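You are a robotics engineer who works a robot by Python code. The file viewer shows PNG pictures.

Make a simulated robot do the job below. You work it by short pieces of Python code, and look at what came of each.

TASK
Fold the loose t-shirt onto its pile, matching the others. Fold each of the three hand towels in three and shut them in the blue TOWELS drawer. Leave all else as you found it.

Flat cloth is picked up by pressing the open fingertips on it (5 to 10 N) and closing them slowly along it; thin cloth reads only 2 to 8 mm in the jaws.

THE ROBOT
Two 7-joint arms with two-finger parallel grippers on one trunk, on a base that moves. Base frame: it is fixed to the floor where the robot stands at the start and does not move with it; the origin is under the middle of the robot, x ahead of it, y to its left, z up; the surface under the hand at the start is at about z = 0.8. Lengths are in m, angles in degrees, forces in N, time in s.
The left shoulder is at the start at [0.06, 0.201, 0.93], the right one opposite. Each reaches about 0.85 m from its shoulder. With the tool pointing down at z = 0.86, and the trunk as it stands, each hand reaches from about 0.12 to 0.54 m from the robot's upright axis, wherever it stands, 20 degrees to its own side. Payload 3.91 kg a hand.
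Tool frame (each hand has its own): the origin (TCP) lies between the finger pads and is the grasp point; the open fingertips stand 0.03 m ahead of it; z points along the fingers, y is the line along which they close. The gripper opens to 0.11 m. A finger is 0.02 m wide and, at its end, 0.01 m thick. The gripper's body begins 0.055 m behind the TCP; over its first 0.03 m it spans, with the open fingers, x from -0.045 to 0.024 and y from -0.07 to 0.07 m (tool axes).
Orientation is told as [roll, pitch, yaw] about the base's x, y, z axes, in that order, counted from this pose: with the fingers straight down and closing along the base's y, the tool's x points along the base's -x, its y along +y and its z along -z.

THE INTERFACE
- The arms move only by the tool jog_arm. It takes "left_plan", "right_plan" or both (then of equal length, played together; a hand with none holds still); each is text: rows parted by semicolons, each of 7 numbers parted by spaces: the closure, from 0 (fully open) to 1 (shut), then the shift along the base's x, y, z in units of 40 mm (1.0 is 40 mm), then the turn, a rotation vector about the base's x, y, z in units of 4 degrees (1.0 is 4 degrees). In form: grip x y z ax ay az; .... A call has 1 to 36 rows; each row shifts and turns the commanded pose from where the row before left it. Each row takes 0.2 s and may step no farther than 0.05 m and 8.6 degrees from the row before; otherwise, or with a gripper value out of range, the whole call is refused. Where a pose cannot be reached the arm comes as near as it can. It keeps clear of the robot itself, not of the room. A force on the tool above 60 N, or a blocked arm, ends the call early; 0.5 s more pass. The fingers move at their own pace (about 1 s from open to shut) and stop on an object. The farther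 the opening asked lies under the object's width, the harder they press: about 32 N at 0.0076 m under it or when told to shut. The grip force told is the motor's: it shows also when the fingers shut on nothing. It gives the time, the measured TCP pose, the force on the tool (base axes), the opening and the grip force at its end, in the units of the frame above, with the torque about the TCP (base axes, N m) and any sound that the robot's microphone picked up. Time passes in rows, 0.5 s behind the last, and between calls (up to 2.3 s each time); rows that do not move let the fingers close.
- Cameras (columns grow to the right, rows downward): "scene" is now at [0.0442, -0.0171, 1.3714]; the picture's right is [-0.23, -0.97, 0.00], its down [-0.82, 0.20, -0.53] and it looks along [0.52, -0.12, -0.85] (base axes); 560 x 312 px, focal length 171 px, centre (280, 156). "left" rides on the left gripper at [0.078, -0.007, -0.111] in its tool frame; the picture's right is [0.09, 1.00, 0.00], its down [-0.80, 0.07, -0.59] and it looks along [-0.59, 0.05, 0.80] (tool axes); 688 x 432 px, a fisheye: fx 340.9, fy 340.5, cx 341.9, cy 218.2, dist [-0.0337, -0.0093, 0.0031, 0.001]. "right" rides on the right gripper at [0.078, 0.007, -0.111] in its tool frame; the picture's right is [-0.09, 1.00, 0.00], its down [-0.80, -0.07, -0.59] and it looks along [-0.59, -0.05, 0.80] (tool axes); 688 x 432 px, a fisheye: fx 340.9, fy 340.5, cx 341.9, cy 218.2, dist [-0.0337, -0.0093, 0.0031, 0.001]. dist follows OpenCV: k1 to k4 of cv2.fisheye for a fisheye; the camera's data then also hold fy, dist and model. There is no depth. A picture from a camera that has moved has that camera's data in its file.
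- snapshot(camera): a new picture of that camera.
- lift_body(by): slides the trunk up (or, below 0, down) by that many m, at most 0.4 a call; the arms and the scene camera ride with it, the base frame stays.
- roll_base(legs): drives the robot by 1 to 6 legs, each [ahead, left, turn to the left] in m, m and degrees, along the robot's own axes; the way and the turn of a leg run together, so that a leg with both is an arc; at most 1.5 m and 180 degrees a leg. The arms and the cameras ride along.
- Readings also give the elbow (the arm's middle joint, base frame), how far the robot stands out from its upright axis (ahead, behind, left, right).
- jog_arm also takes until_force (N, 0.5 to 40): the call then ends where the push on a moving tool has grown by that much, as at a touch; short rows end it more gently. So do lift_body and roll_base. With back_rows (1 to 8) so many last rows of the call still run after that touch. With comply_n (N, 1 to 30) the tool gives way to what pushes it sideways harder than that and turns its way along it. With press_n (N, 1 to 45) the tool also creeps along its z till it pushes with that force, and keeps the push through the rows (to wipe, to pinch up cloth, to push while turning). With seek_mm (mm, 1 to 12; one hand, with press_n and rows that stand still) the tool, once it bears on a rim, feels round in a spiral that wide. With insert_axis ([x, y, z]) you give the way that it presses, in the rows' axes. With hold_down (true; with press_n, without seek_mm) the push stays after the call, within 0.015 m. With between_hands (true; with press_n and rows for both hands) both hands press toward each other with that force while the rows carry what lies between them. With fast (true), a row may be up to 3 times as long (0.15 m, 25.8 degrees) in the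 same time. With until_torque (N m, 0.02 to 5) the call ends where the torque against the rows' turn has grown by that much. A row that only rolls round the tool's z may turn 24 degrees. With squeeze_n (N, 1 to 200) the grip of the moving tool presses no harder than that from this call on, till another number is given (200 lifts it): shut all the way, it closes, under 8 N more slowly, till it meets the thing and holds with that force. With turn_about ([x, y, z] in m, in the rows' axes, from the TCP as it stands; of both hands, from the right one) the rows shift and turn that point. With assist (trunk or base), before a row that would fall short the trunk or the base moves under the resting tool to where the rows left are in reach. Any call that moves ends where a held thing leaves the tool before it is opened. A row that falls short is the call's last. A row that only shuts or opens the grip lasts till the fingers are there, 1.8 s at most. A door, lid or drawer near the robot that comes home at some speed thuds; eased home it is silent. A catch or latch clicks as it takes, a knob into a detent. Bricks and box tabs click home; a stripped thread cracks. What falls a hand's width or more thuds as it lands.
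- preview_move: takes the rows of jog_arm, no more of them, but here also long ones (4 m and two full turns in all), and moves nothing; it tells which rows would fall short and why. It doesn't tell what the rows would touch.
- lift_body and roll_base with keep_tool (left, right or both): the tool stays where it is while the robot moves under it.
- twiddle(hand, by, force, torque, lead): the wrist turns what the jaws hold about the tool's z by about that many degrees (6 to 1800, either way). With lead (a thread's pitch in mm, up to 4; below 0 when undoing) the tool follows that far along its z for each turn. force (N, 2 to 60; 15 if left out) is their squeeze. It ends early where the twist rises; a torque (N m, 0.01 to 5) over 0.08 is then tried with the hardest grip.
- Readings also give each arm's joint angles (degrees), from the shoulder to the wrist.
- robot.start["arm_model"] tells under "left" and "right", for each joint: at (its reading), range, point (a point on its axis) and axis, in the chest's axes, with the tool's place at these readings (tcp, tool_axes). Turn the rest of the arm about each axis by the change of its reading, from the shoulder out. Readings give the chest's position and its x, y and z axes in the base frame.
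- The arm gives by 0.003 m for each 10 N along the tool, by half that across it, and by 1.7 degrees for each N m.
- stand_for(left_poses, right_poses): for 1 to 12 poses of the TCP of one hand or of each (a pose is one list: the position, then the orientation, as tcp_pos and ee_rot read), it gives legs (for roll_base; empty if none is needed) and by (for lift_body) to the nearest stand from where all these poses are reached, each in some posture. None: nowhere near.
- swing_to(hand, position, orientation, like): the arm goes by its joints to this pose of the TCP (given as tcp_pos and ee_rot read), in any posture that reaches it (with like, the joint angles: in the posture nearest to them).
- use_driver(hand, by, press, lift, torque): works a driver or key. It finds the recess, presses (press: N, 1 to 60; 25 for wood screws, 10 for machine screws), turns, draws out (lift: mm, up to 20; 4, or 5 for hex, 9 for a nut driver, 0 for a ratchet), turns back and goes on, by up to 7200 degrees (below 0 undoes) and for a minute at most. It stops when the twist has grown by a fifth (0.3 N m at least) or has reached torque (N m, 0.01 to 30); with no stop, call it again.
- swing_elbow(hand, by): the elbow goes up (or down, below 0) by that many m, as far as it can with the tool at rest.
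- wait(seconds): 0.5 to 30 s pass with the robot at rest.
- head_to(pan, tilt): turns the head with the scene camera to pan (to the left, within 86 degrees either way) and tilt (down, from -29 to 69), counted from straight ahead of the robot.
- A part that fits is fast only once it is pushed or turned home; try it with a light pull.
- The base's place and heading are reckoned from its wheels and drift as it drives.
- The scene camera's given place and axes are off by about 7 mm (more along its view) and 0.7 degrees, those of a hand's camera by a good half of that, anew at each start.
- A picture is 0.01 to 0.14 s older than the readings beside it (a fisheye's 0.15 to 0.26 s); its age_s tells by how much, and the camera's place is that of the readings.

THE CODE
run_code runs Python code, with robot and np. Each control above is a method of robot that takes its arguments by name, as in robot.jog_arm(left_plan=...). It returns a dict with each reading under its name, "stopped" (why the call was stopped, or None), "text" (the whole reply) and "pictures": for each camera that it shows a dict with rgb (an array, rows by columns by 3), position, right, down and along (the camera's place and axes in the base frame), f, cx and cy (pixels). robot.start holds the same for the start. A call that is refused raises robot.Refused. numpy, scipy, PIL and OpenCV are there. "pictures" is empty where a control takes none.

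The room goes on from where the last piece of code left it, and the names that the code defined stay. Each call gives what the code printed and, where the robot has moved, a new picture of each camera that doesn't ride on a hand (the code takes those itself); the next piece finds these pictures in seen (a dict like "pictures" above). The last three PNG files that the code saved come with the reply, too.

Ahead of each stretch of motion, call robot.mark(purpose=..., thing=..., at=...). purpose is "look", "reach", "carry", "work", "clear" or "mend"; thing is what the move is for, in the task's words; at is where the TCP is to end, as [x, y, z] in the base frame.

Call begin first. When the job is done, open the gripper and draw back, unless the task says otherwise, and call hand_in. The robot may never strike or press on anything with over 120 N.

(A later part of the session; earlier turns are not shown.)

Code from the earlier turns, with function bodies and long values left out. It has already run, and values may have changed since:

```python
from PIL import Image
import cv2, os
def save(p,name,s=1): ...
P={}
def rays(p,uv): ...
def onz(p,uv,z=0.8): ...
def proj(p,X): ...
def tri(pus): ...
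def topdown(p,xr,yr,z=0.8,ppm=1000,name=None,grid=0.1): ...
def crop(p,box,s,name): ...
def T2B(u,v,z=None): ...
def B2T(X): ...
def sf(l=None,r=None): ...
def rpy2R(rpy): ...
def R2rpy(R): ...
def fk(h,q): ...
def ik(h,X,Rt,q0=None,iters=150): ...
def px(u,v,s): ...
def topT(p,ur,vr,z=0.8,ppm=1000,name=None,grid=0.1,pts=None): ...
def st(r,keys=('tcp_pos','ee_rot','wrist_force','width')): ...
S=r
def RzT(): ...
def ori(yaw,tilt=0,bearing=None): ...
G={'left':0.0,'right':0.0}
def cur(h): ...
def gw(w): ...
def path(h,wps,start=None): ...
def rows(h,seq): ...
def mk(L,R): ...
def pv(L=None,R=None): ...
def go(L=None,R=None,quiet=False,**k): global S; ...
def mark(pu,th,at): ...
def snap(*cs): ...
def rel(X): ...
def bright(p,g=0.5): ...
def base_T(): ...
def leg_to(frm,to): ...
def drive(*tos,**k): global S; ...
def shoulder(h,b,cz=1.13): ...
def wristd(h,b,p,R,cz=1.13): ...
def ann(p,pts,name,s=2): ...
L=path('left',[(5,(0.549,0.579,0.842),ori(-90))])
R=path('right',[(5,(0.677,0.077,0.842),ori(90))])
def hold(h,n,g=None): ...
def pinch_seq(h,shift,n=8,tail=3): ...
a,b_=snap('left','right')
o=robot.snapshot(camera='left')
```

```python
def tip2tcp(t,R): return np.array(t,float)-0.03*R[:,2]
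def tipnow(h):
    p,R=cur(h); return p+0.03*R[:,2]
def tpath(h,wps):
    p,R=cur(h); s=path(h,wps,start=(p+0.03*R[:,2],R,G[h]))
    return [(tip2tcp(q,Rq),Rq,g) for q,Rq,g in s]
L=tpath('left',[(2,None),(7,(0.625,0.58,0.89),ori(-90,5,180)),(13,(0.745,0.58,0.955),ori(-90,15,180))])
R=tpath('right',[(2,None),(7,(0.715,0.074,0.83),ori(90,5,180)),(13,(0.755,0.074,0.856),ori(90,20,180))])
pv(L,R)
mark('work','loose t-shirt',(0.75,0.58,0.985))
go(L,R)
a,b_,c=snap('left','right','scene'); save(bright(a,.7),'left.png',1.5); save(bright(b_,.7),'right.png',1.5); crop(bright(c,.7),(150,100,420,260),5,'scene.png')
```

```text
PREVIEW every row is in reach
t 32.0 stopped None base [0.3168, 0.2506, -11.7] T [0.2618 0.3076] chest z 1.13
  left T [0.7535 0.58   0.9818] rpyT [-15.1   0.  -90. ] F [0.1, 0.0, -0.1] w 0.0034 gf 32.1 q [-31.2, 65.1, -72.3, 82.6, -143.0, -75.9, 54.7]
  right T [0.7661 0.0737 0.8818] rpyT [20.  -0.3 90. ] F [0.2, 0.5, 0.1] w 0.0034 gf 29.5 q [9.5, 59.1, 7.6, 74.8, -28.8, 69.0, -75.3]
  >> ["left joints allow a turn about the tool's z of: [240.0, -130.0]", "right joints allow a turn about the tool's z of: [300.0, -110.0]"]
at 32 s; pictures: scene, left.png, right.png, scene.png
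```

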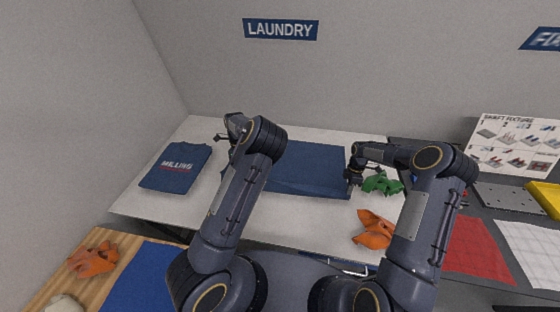

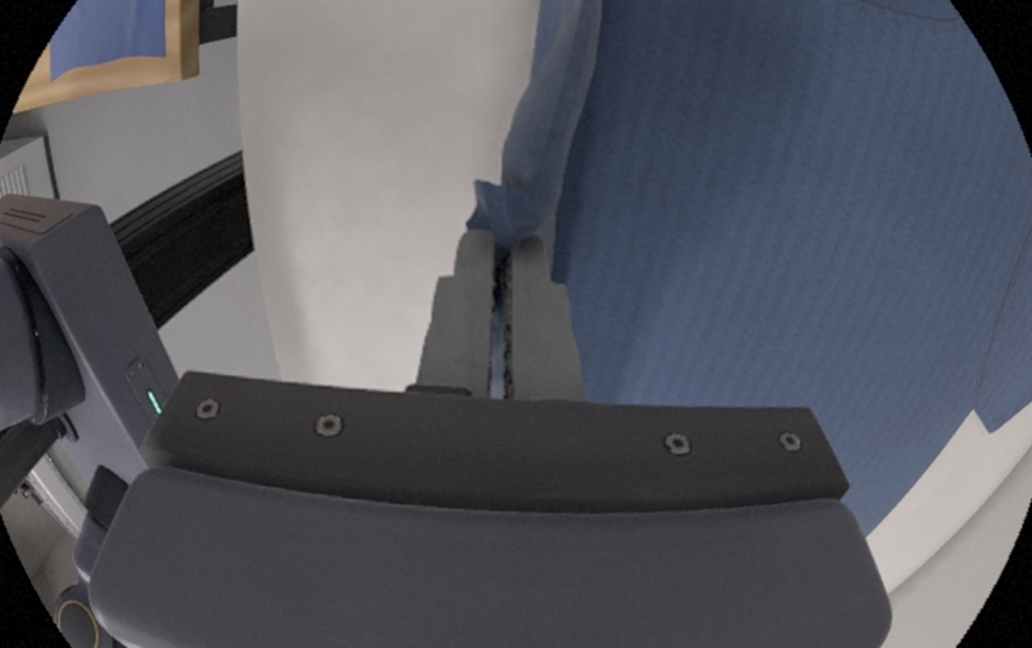

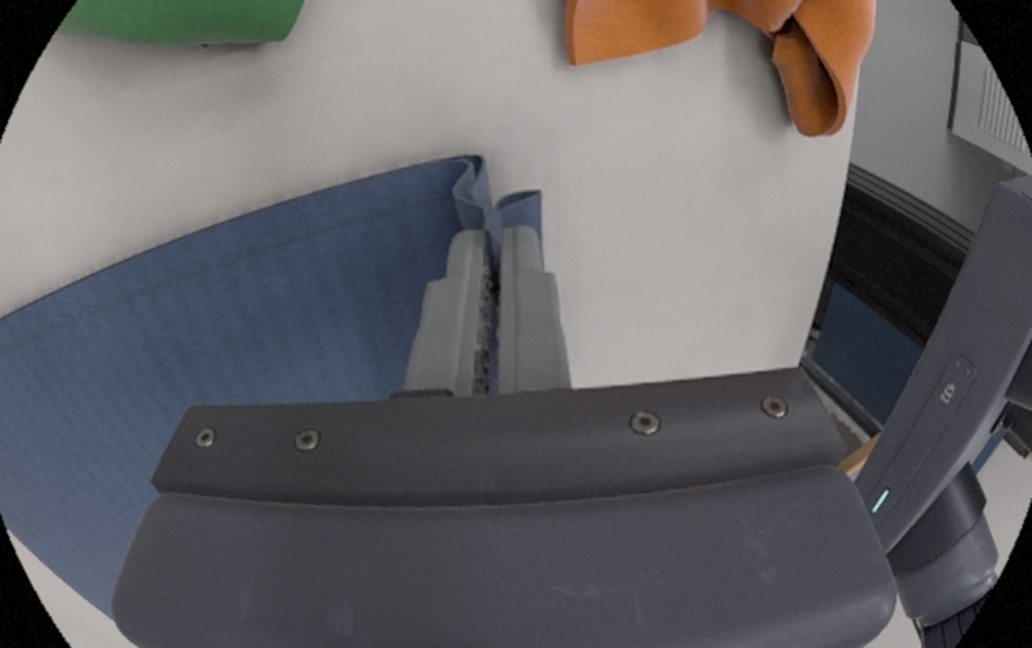

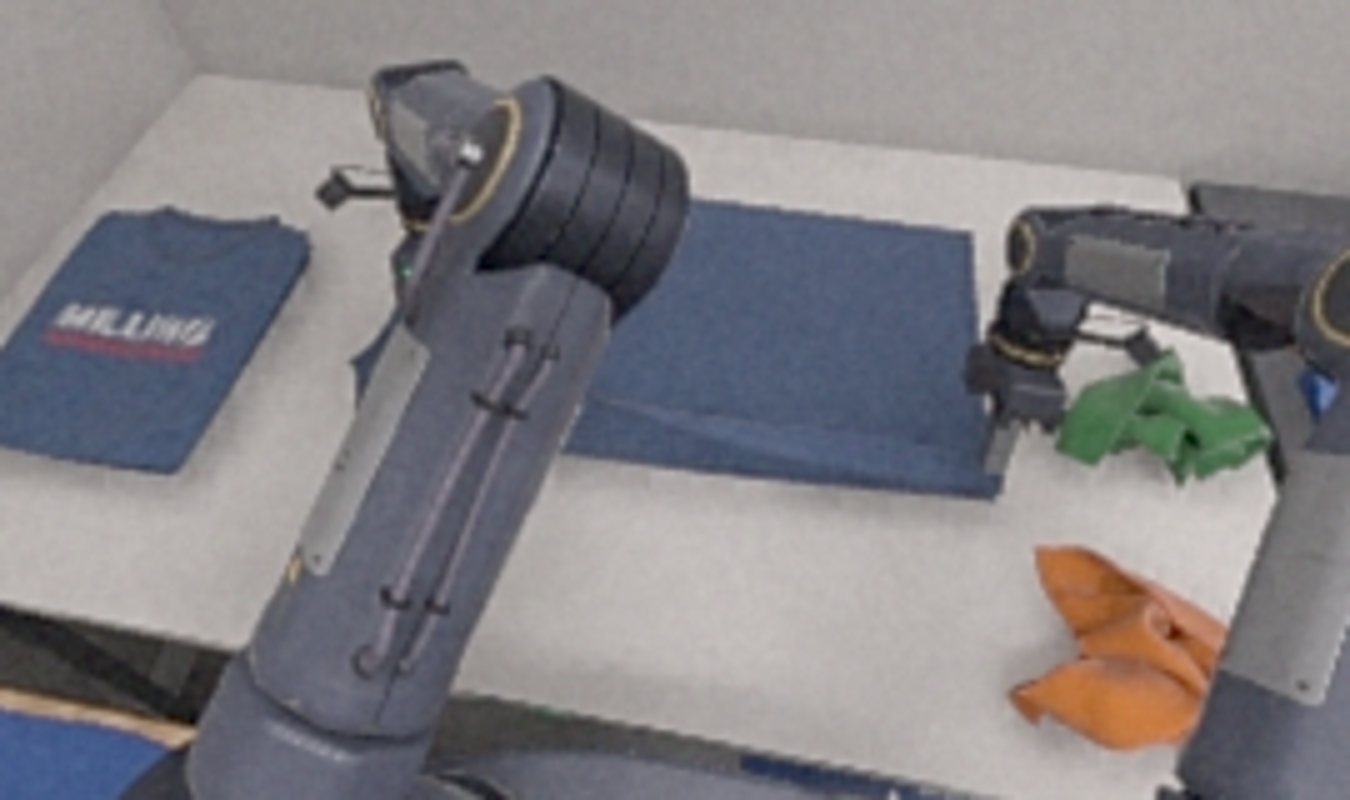

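```python
L=tpath('left',[(5,(0.83,0.58,0.91),ori(-90,12,180)),(11,(0.90,0.58,0.822),ori(-90,6,180))])
R=tpath('right',[(5,(0.772,0.074,0.84),ori(90,30,180)),(11,(0.783,0.074,0.818),ori(90,38,180))])
pv(L,R)
mark('work','loose t-shirt',(0.90,0.58,0.85))
go(L,R)
a,b_,c=snap('left','right','scene'); save(bright(a,.7),'left.png',1.5); save(bright(b_,.7),'right.png',1.5); topT(bright(c,.7),(0.5,1.3),(-0.2,1.2),name='scene.png')
```

```text
PREVIEW every row is in reach
t 36.3 stopped None base [0.3168, 0.2506, -11.7] T [0.2618 0.3076] chest z 1.13
  left T [0.9027 0.5801 0.852 ] rpyT [ -6.    0.1 -90. ] F [-0.3, -0.2, -0.5] w 0.0034 gf 32.1 q [-9.2, 85.3, -65.0, 42.3, -133.4, -73.4, 67.3]
  right T [0.8014 0.0745 0.842 ] rpyT [37.8  0.1 90. ] F [0.5, 0.8, -0.2] w 0.0034 gf 29.1 q [8.3, 82.4, 6.4, 37.1, -26.0, 98.7, -83.8]
  >> ["left joints allow a turn about the tool's z of: [250.0, -110.0]", "right joints allow a turn about the tool's z of: [270.0, -90.0]"]
at 36 s; pictures: scene, left.png, right.png, scene.png
```

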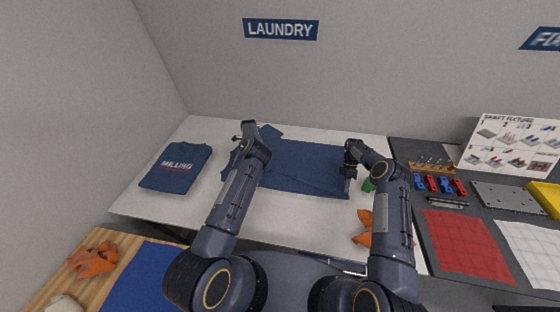

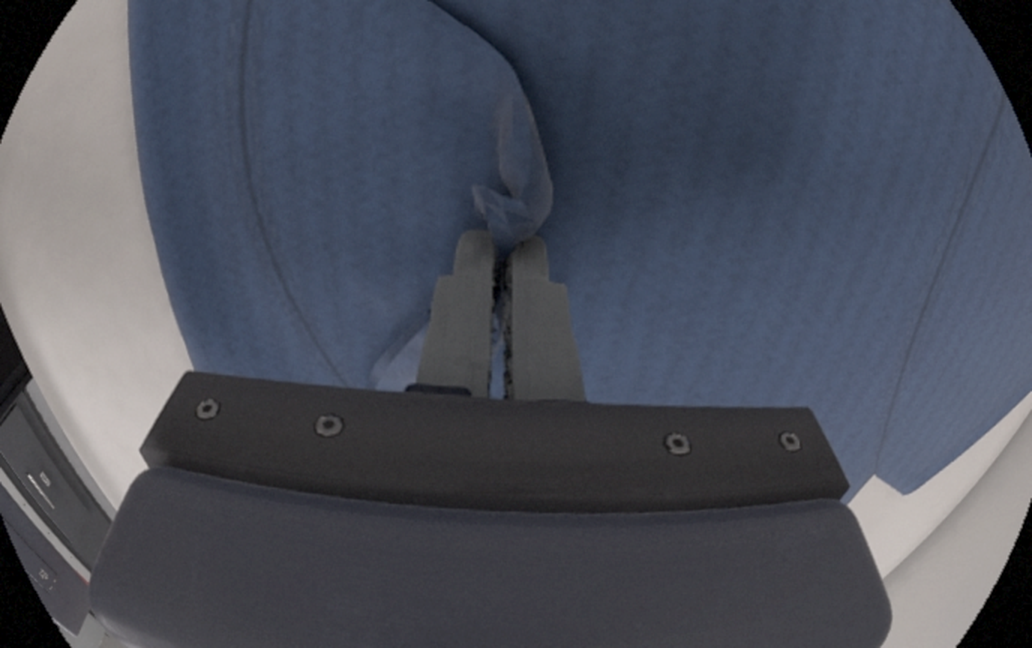

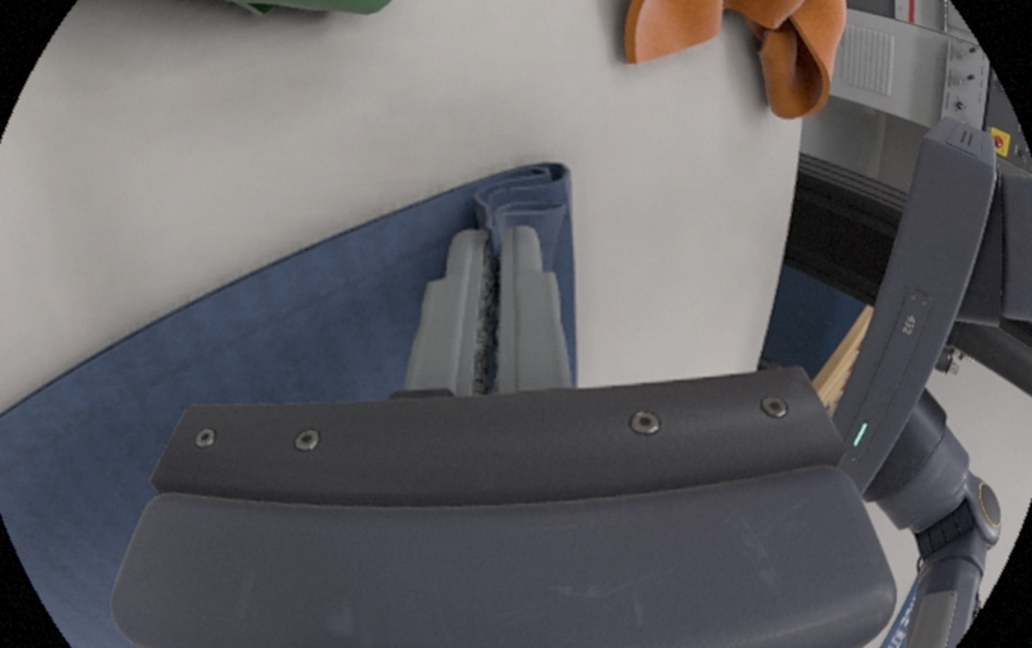

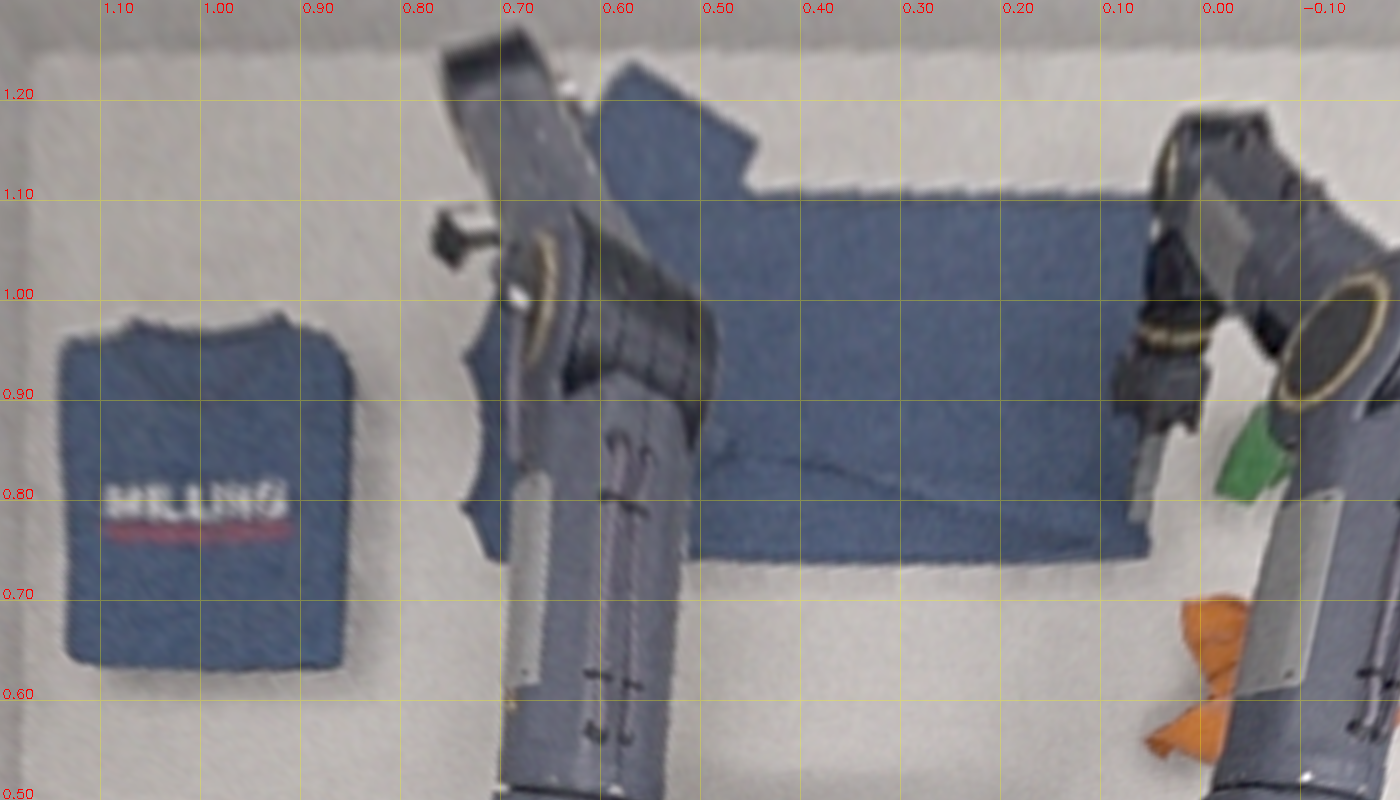

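```python
L=tpath('left',[(5,(0.905,0.58,0.82),ori(-90,0,180),gw(0.04))])
R=tpath('right',[(5,(0.778,0.074,0.819),ori(90,10,180),gw(0.04))])
L+=L[-1:]*2;R+=R[-1:]*2
go(L,R)
a,b_,c=snap('left','right','scene'); save(bright(a,.7),'left.png',1.5); save(bright(b_,.7),'right.png',1.5)
```

```text
t 38.2 stopped None base [0.3168, 0.2506, -11.7] T [0.2618 0.3076] chest z 1.13
  left T [0.9053 0.5803 0.8502] rpyT [  0.    0.1 -90. ] F [0.1, 0.1, 0.3] w 0.0403 gf 0.2 q [-12.2, 83.3, -64.0, 50.5, -130.7, -64.3, 63.1]
  right T [0.7824 0.0742 0.8479] rpyT [10.2 -0.1 90.2] F [0.5, 0.2, 0.2] w 0.0401 gf 0.1 q [9.6, 59.9, 5.7, 79.0, -32.3, 54.4, -72.9]
  >> ["left joints allow a turn about the tool's z of: [240.0, -110.0]", "right joints allow a turn about the tool's z of: [300.0, -110.0]"]
at 38 s; pictures: scene, left.png, right.png
```

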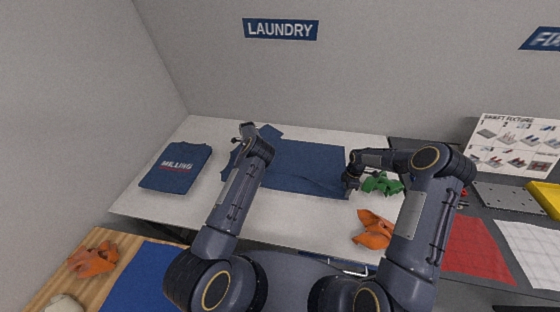

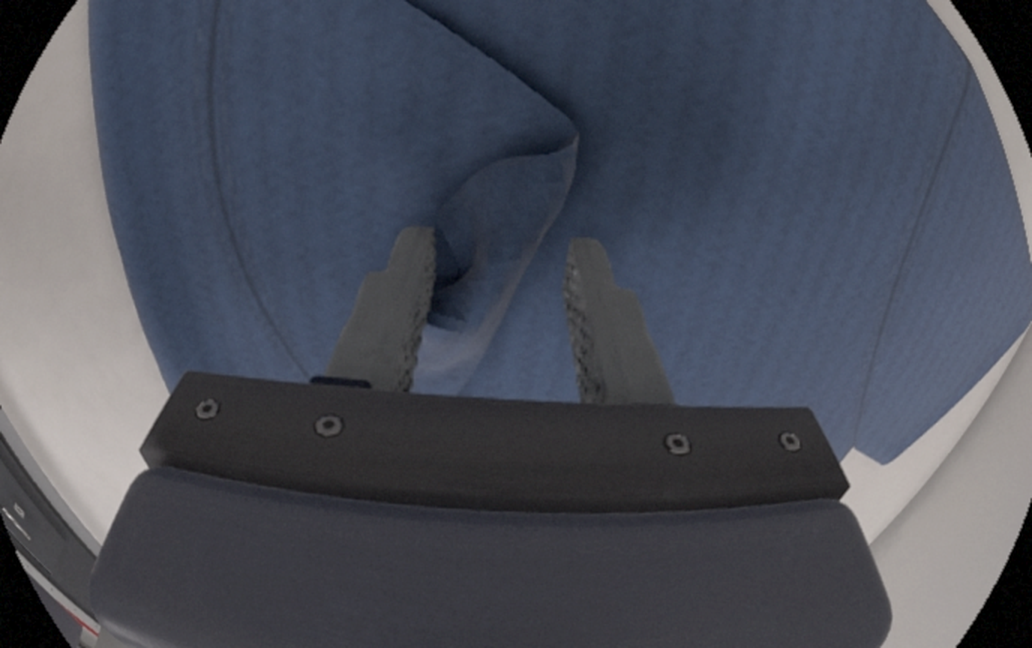

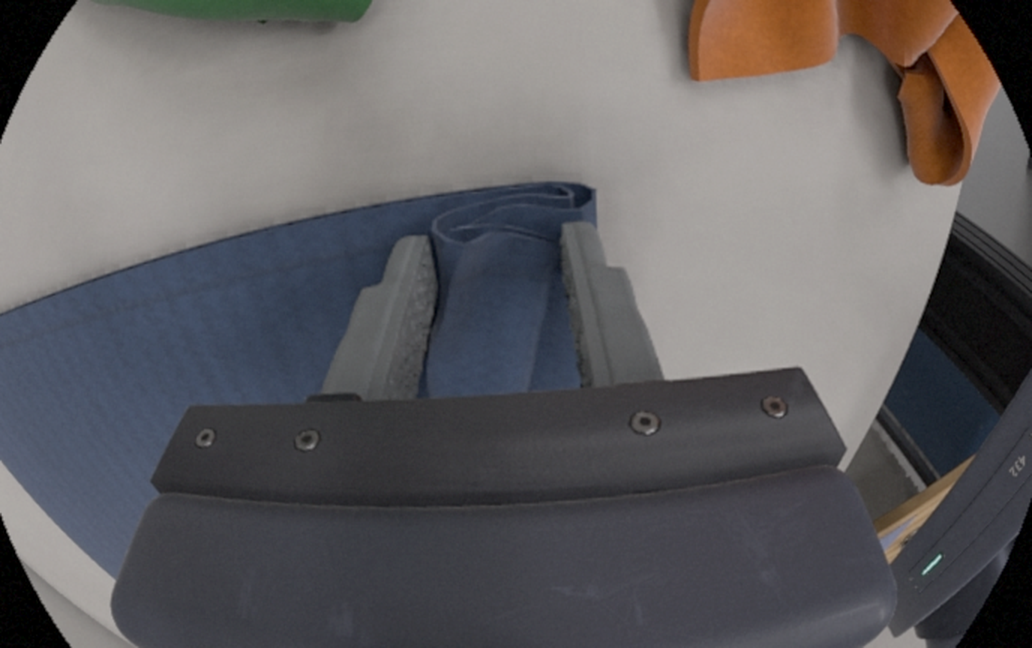

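```python
L=tpath('left',[(2,(0.905,0.578,0.809),ori(-90)),(10,(0.995,0.565,0.808))])
R=tpath('right',[(2,(0.78,0.076,0.809),ori(90)),(10,(0.868,0.078,0.808))])
mark('work','loose t-shirt',(0.868,0.078,0.838))
pv(L,R); go(L,R)
a,b_,c=snap('left','right','scene'); save(bright(a,.7),'left.png',1.5); save(bright(b_,.7),'right.png',1.5); topT(bright(c,.7),(0.5,1.3),(-0.2,1.2),name='scene.png')
```

```text
PREVIEW left hand would fall short: row 9, 10 (row 9: joint 4 at its end (1 is at the shoulder); short by 0.01 m and 0.0 degrees; no clear posture reaches the last pose from here; it does with the base 0.1 m ahead and 0.0 to the left; it does with the tool turned by [-6.0, -29.0, 0.0] degrees about the base axes; with assist the robot looks for a place from which the rows are in reach)
t 40.7 stopped None base [0.3168, 0.2506, -11.7] T [0.2618 0.3076] chest z 1.13
  left T [0.9679 0.5681 0.8383] rpyT [  0.   -0.3 -90. ] F [-0.4, 0.1, 0.0] w 0.0403 gf 0.0 q [7.0, 94.6, -66.8, 2.4, -132.6, -81.5, 83.6]
  right T [0.8504 0.0772 0.8382] rpyT [ 0.  -0.3 90. ] F [-0.1, 0.1, 0.5] w 0.0401 gf 0.2 q [9.1, 64.7, 6.1, 69.5, -34.3, 48.9, -73.5]
  >> ['left hand out of reach, approached as far as the arm can: row 9 (row 9: joint 4 at its end (1 is at the shoulder); short by 0.01 m and 0.0 degrees)', "left joints allow a turn about the tool's z of: [250.0, -90.0]", "right joints allow a turn about the tool's z of: [290.0, -110.0]"]
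at 41 s; pictures: scene, left.png, right.png, scene.png
```

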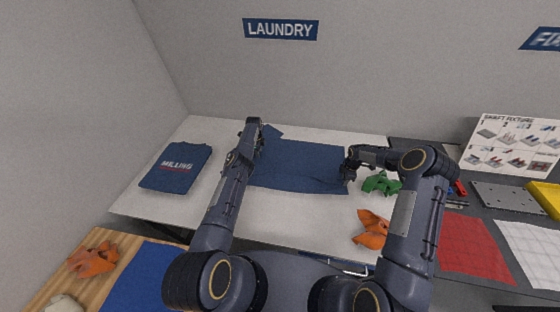

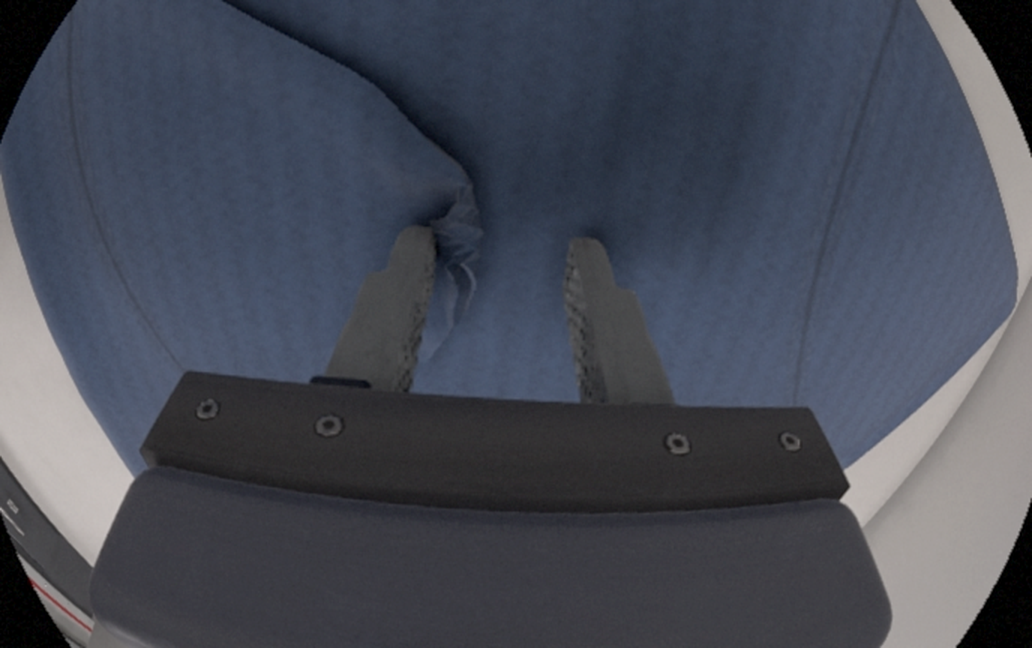

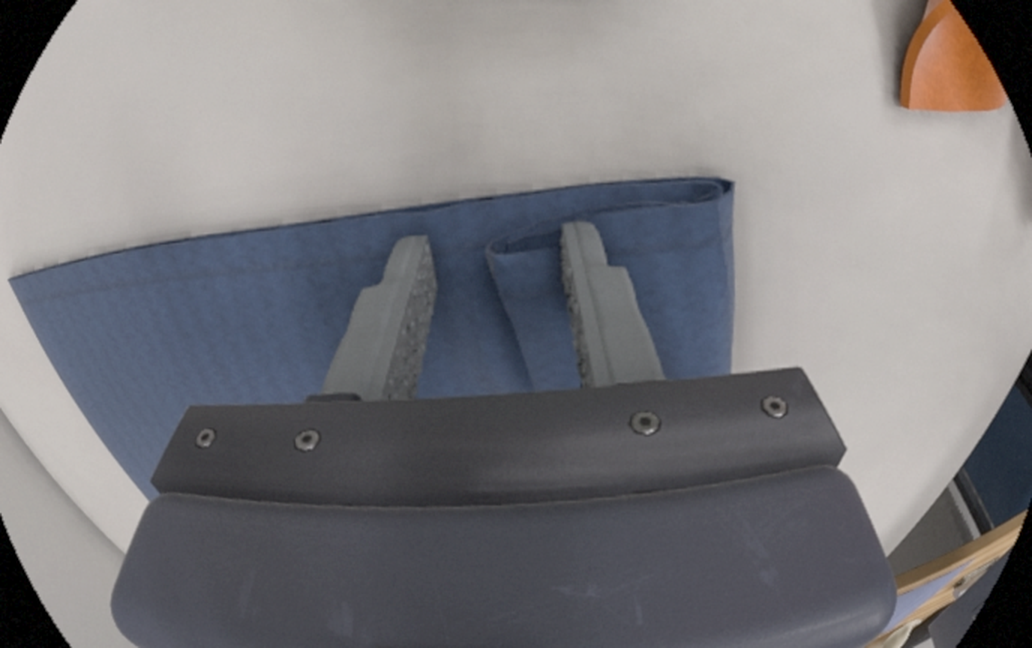

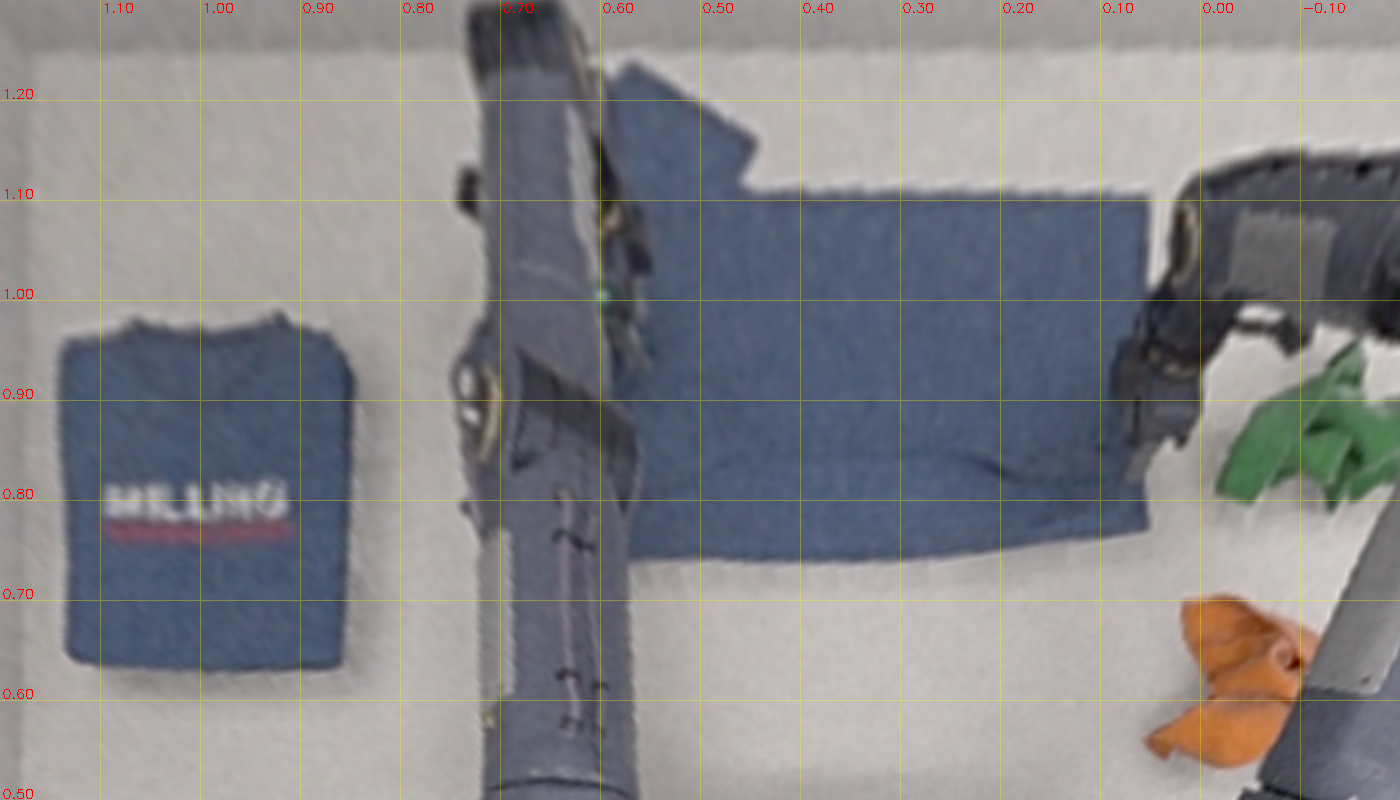

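```python
def ok(L=None,R=None):
    o=robot.preview_move(**mk(L,R))
    if 'every row is in reach' not in o['text']:
        raise Exception('PREVIEW '+o['text'])
def run(L=None,R=None,**k):
    ok(L,R); return go(L,R,**k)
def look(*cs,g=.7,s=1.5,td=None):
    o=snap(*cs)
    for c,p in zip(cs,o):
        if c=='scene':
            if td: topT(bright(p,g),*td,name='scene.png',ppm=min(1000,1300/(td[1][1]-td[1][0])))
            else: save(bright(p,g),'scene.png',2.5)
        else: save(bright(p,g),c+'.png',s)
    return o
L=tpath('left',[(3,(0.955,0.568,0.85),ori(-90)),(11,(0.86,0.60,0.97),ori(-80))])
R=tpath('right',[(2,(0.852,0.078,0.811),ori(90,14,180)),(11,(0.768,0.08,0.8105))])
mark('mend','loose t-shirt',(0.775,0.08,0.84))
run(L,R)
look('left','right','scene',td=((0.5,1.3),(-0.2,1.2)));
```

```text
t 44.1 stopped None base [0.3168, 0.2506, -11.7] T [0.2618 0.3076] chest z 1.1299
  left T [0.8583 0.5991 1.0002] rpyT [  0.1   0.1 -80.2] F [-0.2, -0.4, -0.2] w 0.0403 gf 0.1 q [-23.7, 66.1, -71.4, 66.2, -136.0, -72.1, 66.6]
  right T [0.7753 0.0809 0.8399] rpyT [13.8  0.2 90.2] F [0.5, 0.0, 0.4] w 0.0401 gf 0.0 q [9.1, 62.2, 5.9, 76.9, -31.6, 57.9, -72.8]
  >> ["left joints allow a turn about the tool's z of: [250.0, -110.0]", "right joints allow a turn about the tool's z of: [300.0, -110.0]"]
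at 44 s; pictures: scene, left.png, right.png, scene.png
```

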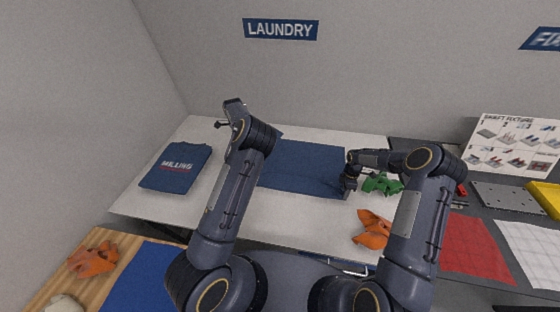

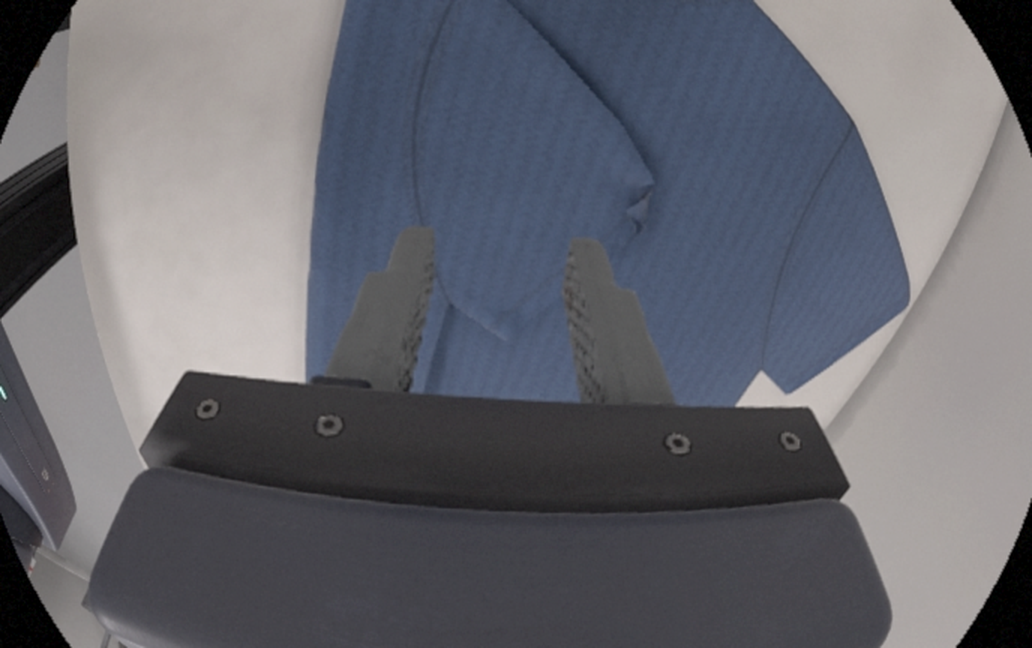

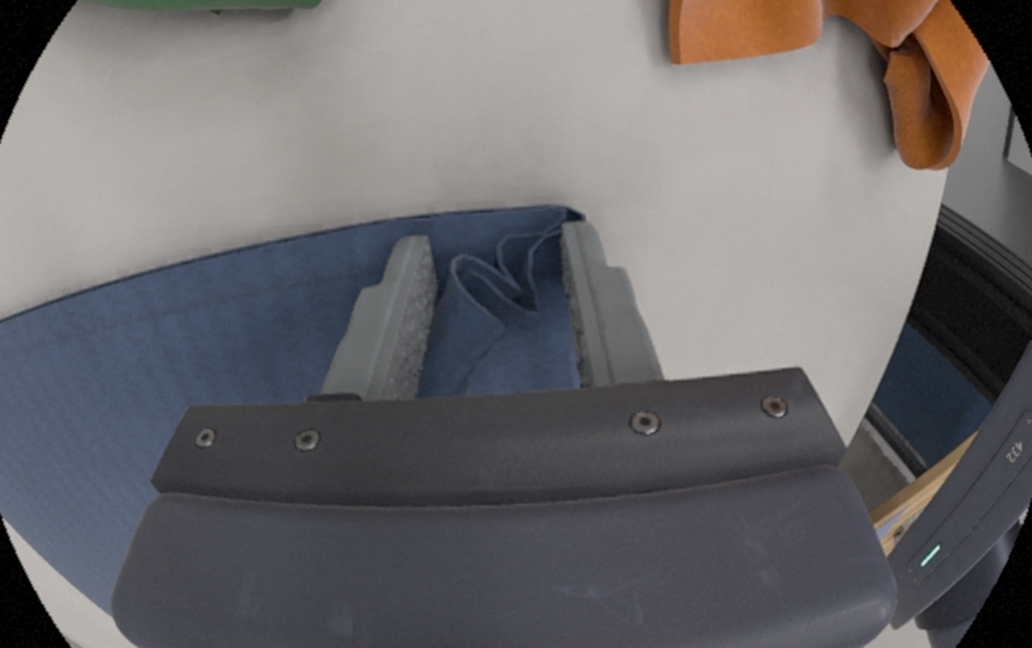

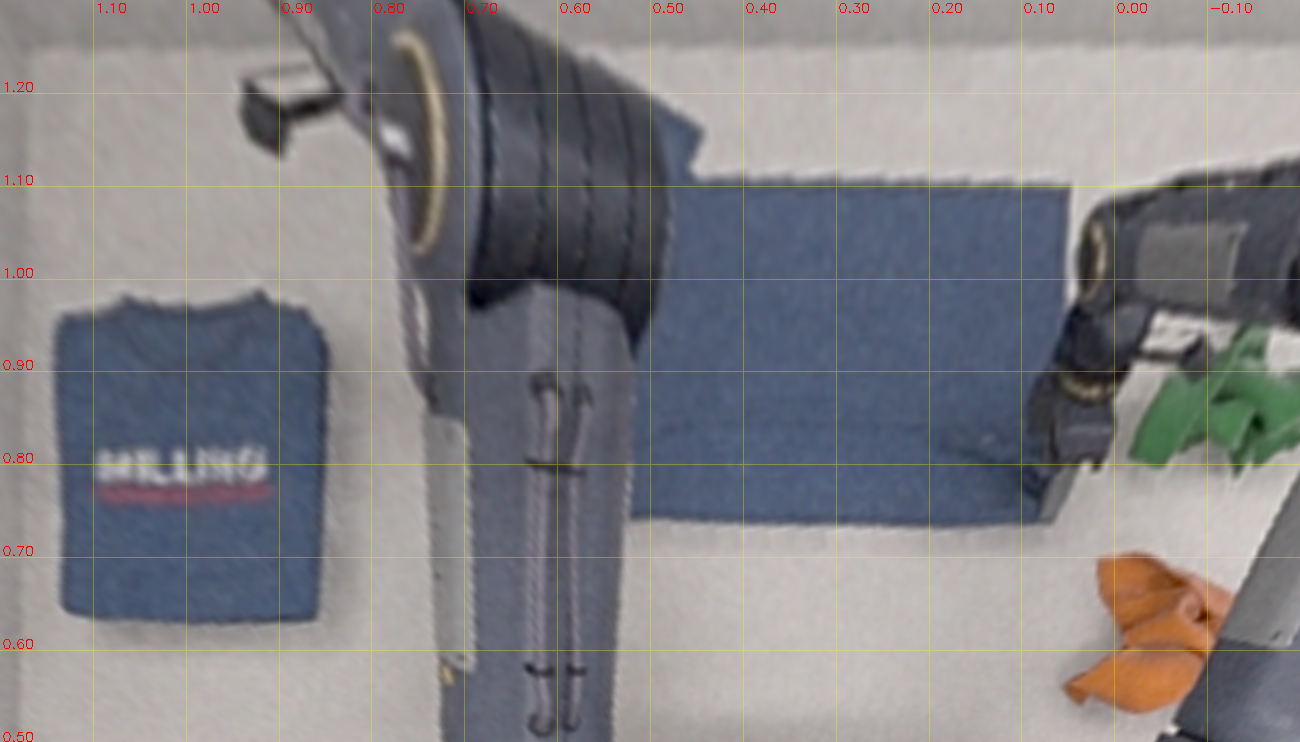

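```python
def zoom(p,box,s,name,g=0.6,n=1):
    im=p['rgb'][box[1]:box[3],box[0]:box[2]].astype(np.float32)
    lo,hi=np.percentile(im,0.5),np.percentile(im,99.5)
    im=np.clip((im-lo)/(hi-lo),0,1)**g*255
    Image.fromarray(cv2.resize(im.astype(np.uint8),None,fx=s,fy=s,interpolation=cv2.INTER_CUBIC)).save(name)
zoom(P['right_'],(260,120,420,270),7,'c1.png')
zoom(P['left_'],(250,40,480,270),4,'c2.png')
```

```text
at 44 s; pictures: c1.png, c2.png
```

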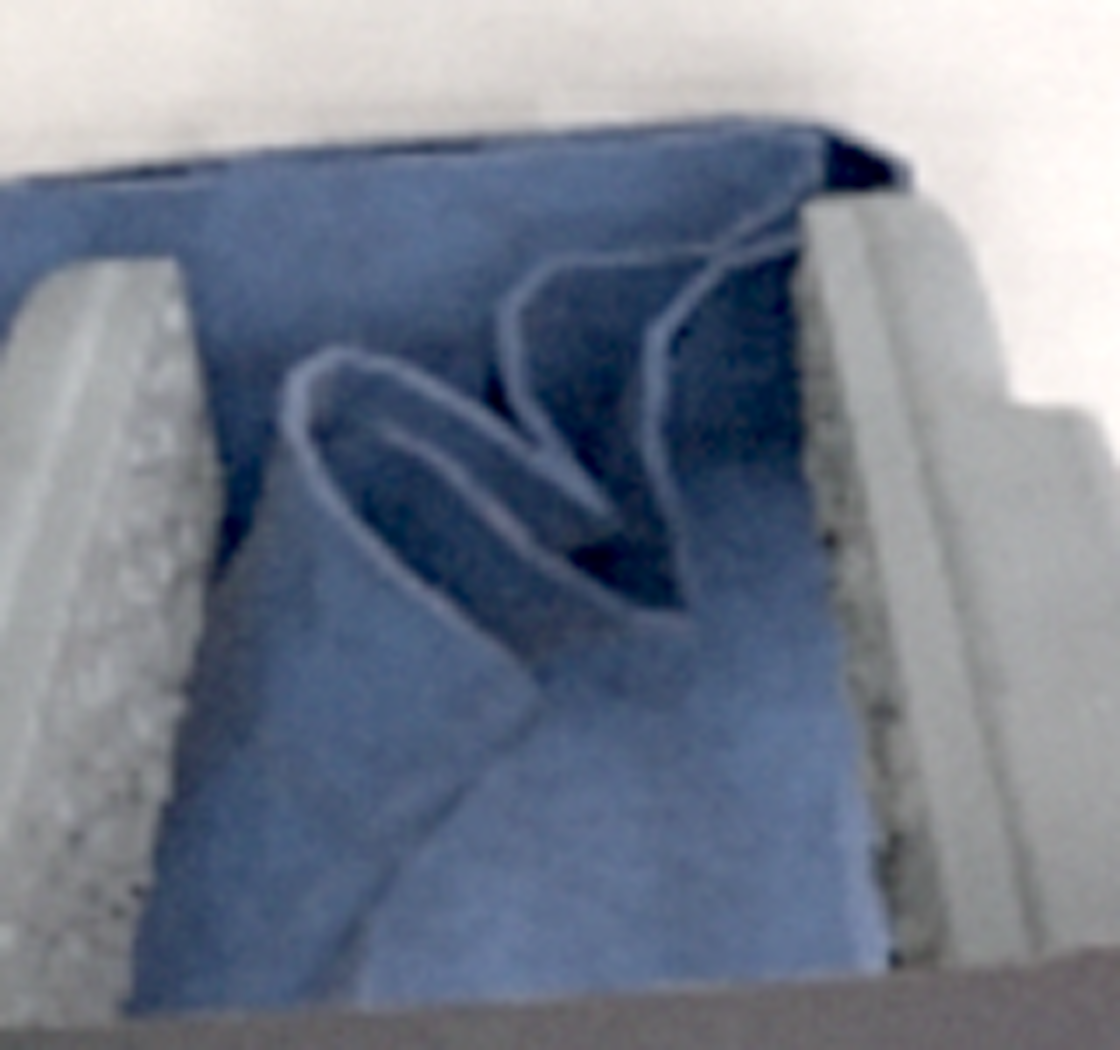

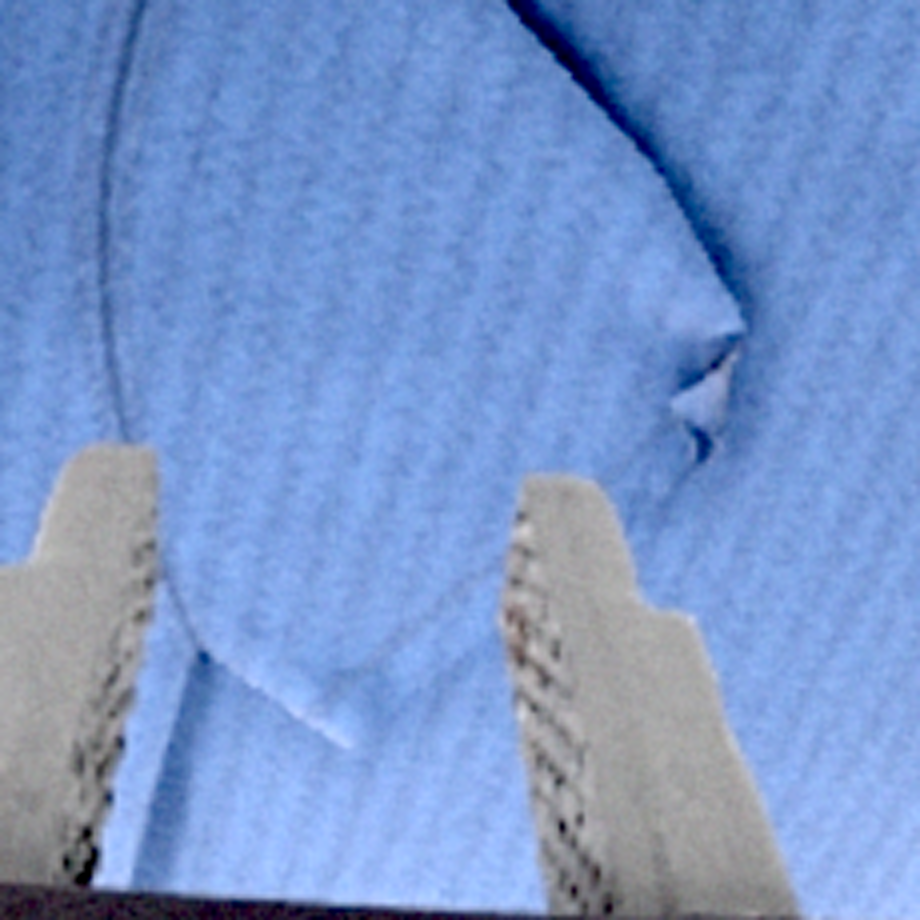

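```python
Rr=ori(90,2,0)
R=tpath('right',[(3,(0.768,0.08,0.85),ori(90,8,180),gw(0.04)),(7,(0.748,0.078,0.85),Rr,gw(0.002)),(11,(0.75,0.078,0.812))])
mark('mend','loose t-shirt',(0.80,0.078,0.836))
run(None,R)
go(None,hold('right',4),press_n=3)
look('right');
```

```text
t 46.7 stopped None base [0.3168, 0.2506, -11.7] T [0.2618 0.3076] chest z 1.1299
  left T [0.8585 0.599  1.0002] rpyT [  0.1   0.1 -80.2] F [-0.1, 0.0, 0.3] w 0.0403 gf 0.0 q [-23.7, 66.1, -71.4, 66.2, -136.0, -72.1, 66.6]
  right T [0.7494 0.0782 0.842 ] rpyT [-1.7  0.  89.6] F [0.3, 0.2, 0.3] w 0.0 gf 24.9 q [6.9, 53.0, 0.2, 97.6, -40.5, 31.5, -61.9]
  >> ["right joints allow a turn about the tool's z of: [310.0, -130.0]"]
t 47.9 stopped None base [0.3168, 0.2506, -11.7] T [0.2618 0.3076] chest z 1.1299
  left T [0.8584 0.599  1.0002] rpyT [  0.1   0.1 -80.2] F [0.2, 0.0, -0.2] w 0.0403 gf 0.1 q [-23.7, 66.1, -71.4, 66.2, -136.0, -72.1, 66.6]
  right T [0.7494 0.0786 0.8382] rpyT [-1.7  0.  89.6] F [0.2, 0.1, 0.2] w 0.0 gf 25.4 q [6.9, 53.6, 0.0, 97.4, -40.7, 31.0, -61.7]
  >> ["right joints allow a turn about the tool's z of: [310.0, -130.0]"]
at 48 s; pictures: scene, right.png
```

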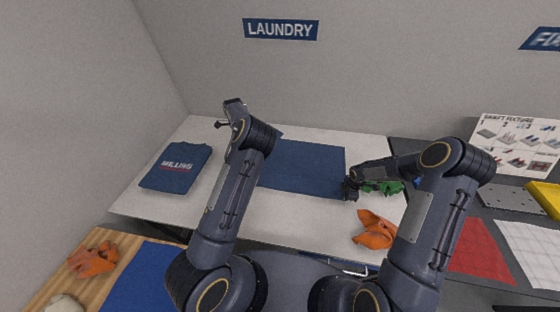

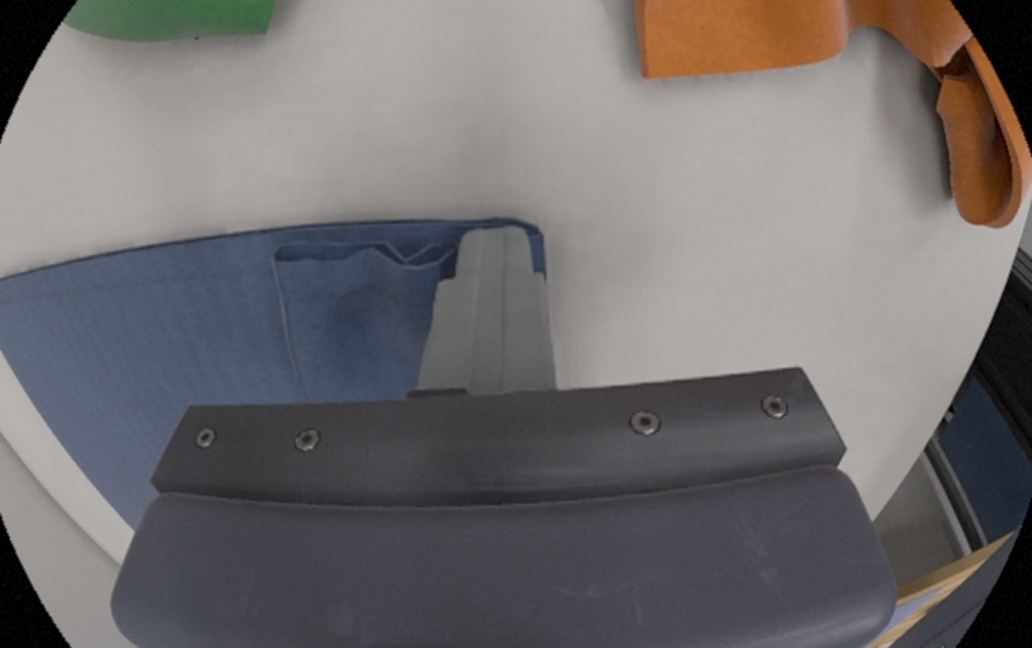

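```python
def poseB(p,R): return [float(x) for x in T2B(*p)],[float(x) for x in R2rpy(RzT()@R)]
def chestpose(p,R,S_=None):
    S_=S_ or S; C=np.array(S_['chest axes']).T
    return C.T@(T2B(*p)-np.array(S_['chest position'])), C.T@RzT()@R
def swing(h,p,R,like=None):
    global S
    a,b=poseB(p,R); kw={} if like is None else dict(like=[float(x) for x in like])
    S=robot.swing_to(hand=h,position=a,orientation=b,**kw); st(S)
X,Rc=chestpose((0.88,0.575,0.97),ori(0,25))
q,e=ik('left',X,Rc,[0,45,0,80,-20,45,0]); print(q.round(1),e)
mark('reach','loose t-shirt',(1.095,0.075,0.83))
run(None,tpath('right',[(3,(0.752,0.078,0.86),ori(90),gw(0.002)),(9,(0.86,0.075,0.93),ori(90),gw(0.032))]))
mark('reach','loose t-shirt',(1.19,0.572,0.83))
swing('left',(0.88,0.575,0.97),ori(0,25),q)
look('left','right','scene',td=((0.5,1.3),(-0.2,1.2)));
```

```text
[  1.5  43.4  -8.4  86.3 -23.8  24.6   9.2] 2.2094603368201643e-05
t 50.2 stopped None base [0.3168, 0.2506, -11.7] T [0.2618 0.3076] chest z 1.1299
  left T [0.8584 0.599  1.0002] rpyT [  0.1   0.1 -80.2] F [0.1, 0.6, -0.4] w 0.0403 gf 0.1 q [-23.7, 66.1, -71.4, 66.3, -136.0, -72.1, 66.5]
  right T [0.8603 0.0754 0.96  ] rpyT [ 0.2  0.1 90.2] F [0.3, -0.1, -0.3] w 0.0317 gf 0.1 q [5.9, 53.2, 8.7, 68.0, -31.0, 62.7, -75.8]
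  >> ["right joints allow a turn about the tool's z of: [290.0, -110.0]"]
t 53.3 stopped None base [0.3168, 0.2506, -11.7] T [0.2618 0.3076] chest z 1.1295
  left T [0.88   0.5761 0.9699] rpyT [ -0.1 -24.8   0.2] F [0.5, -0.3, -0.3] w 0.0403 gf 0.0 q [1.4, 43.0, -8.5, 86.5, -23.4, 24.8, 8.9]
  right T [0.8604 0.075  0.9604] rpyT [ 0.1  0.2 90.2] F [0.4, 0.1, 0.1] w 0.0317 gf 0.0 q [5.9, 53.1, 8.7, 68.0, -31.0, 62.6, -75.8]
at 53 s; pictures: scene, left.png, right.png, scene.png
```

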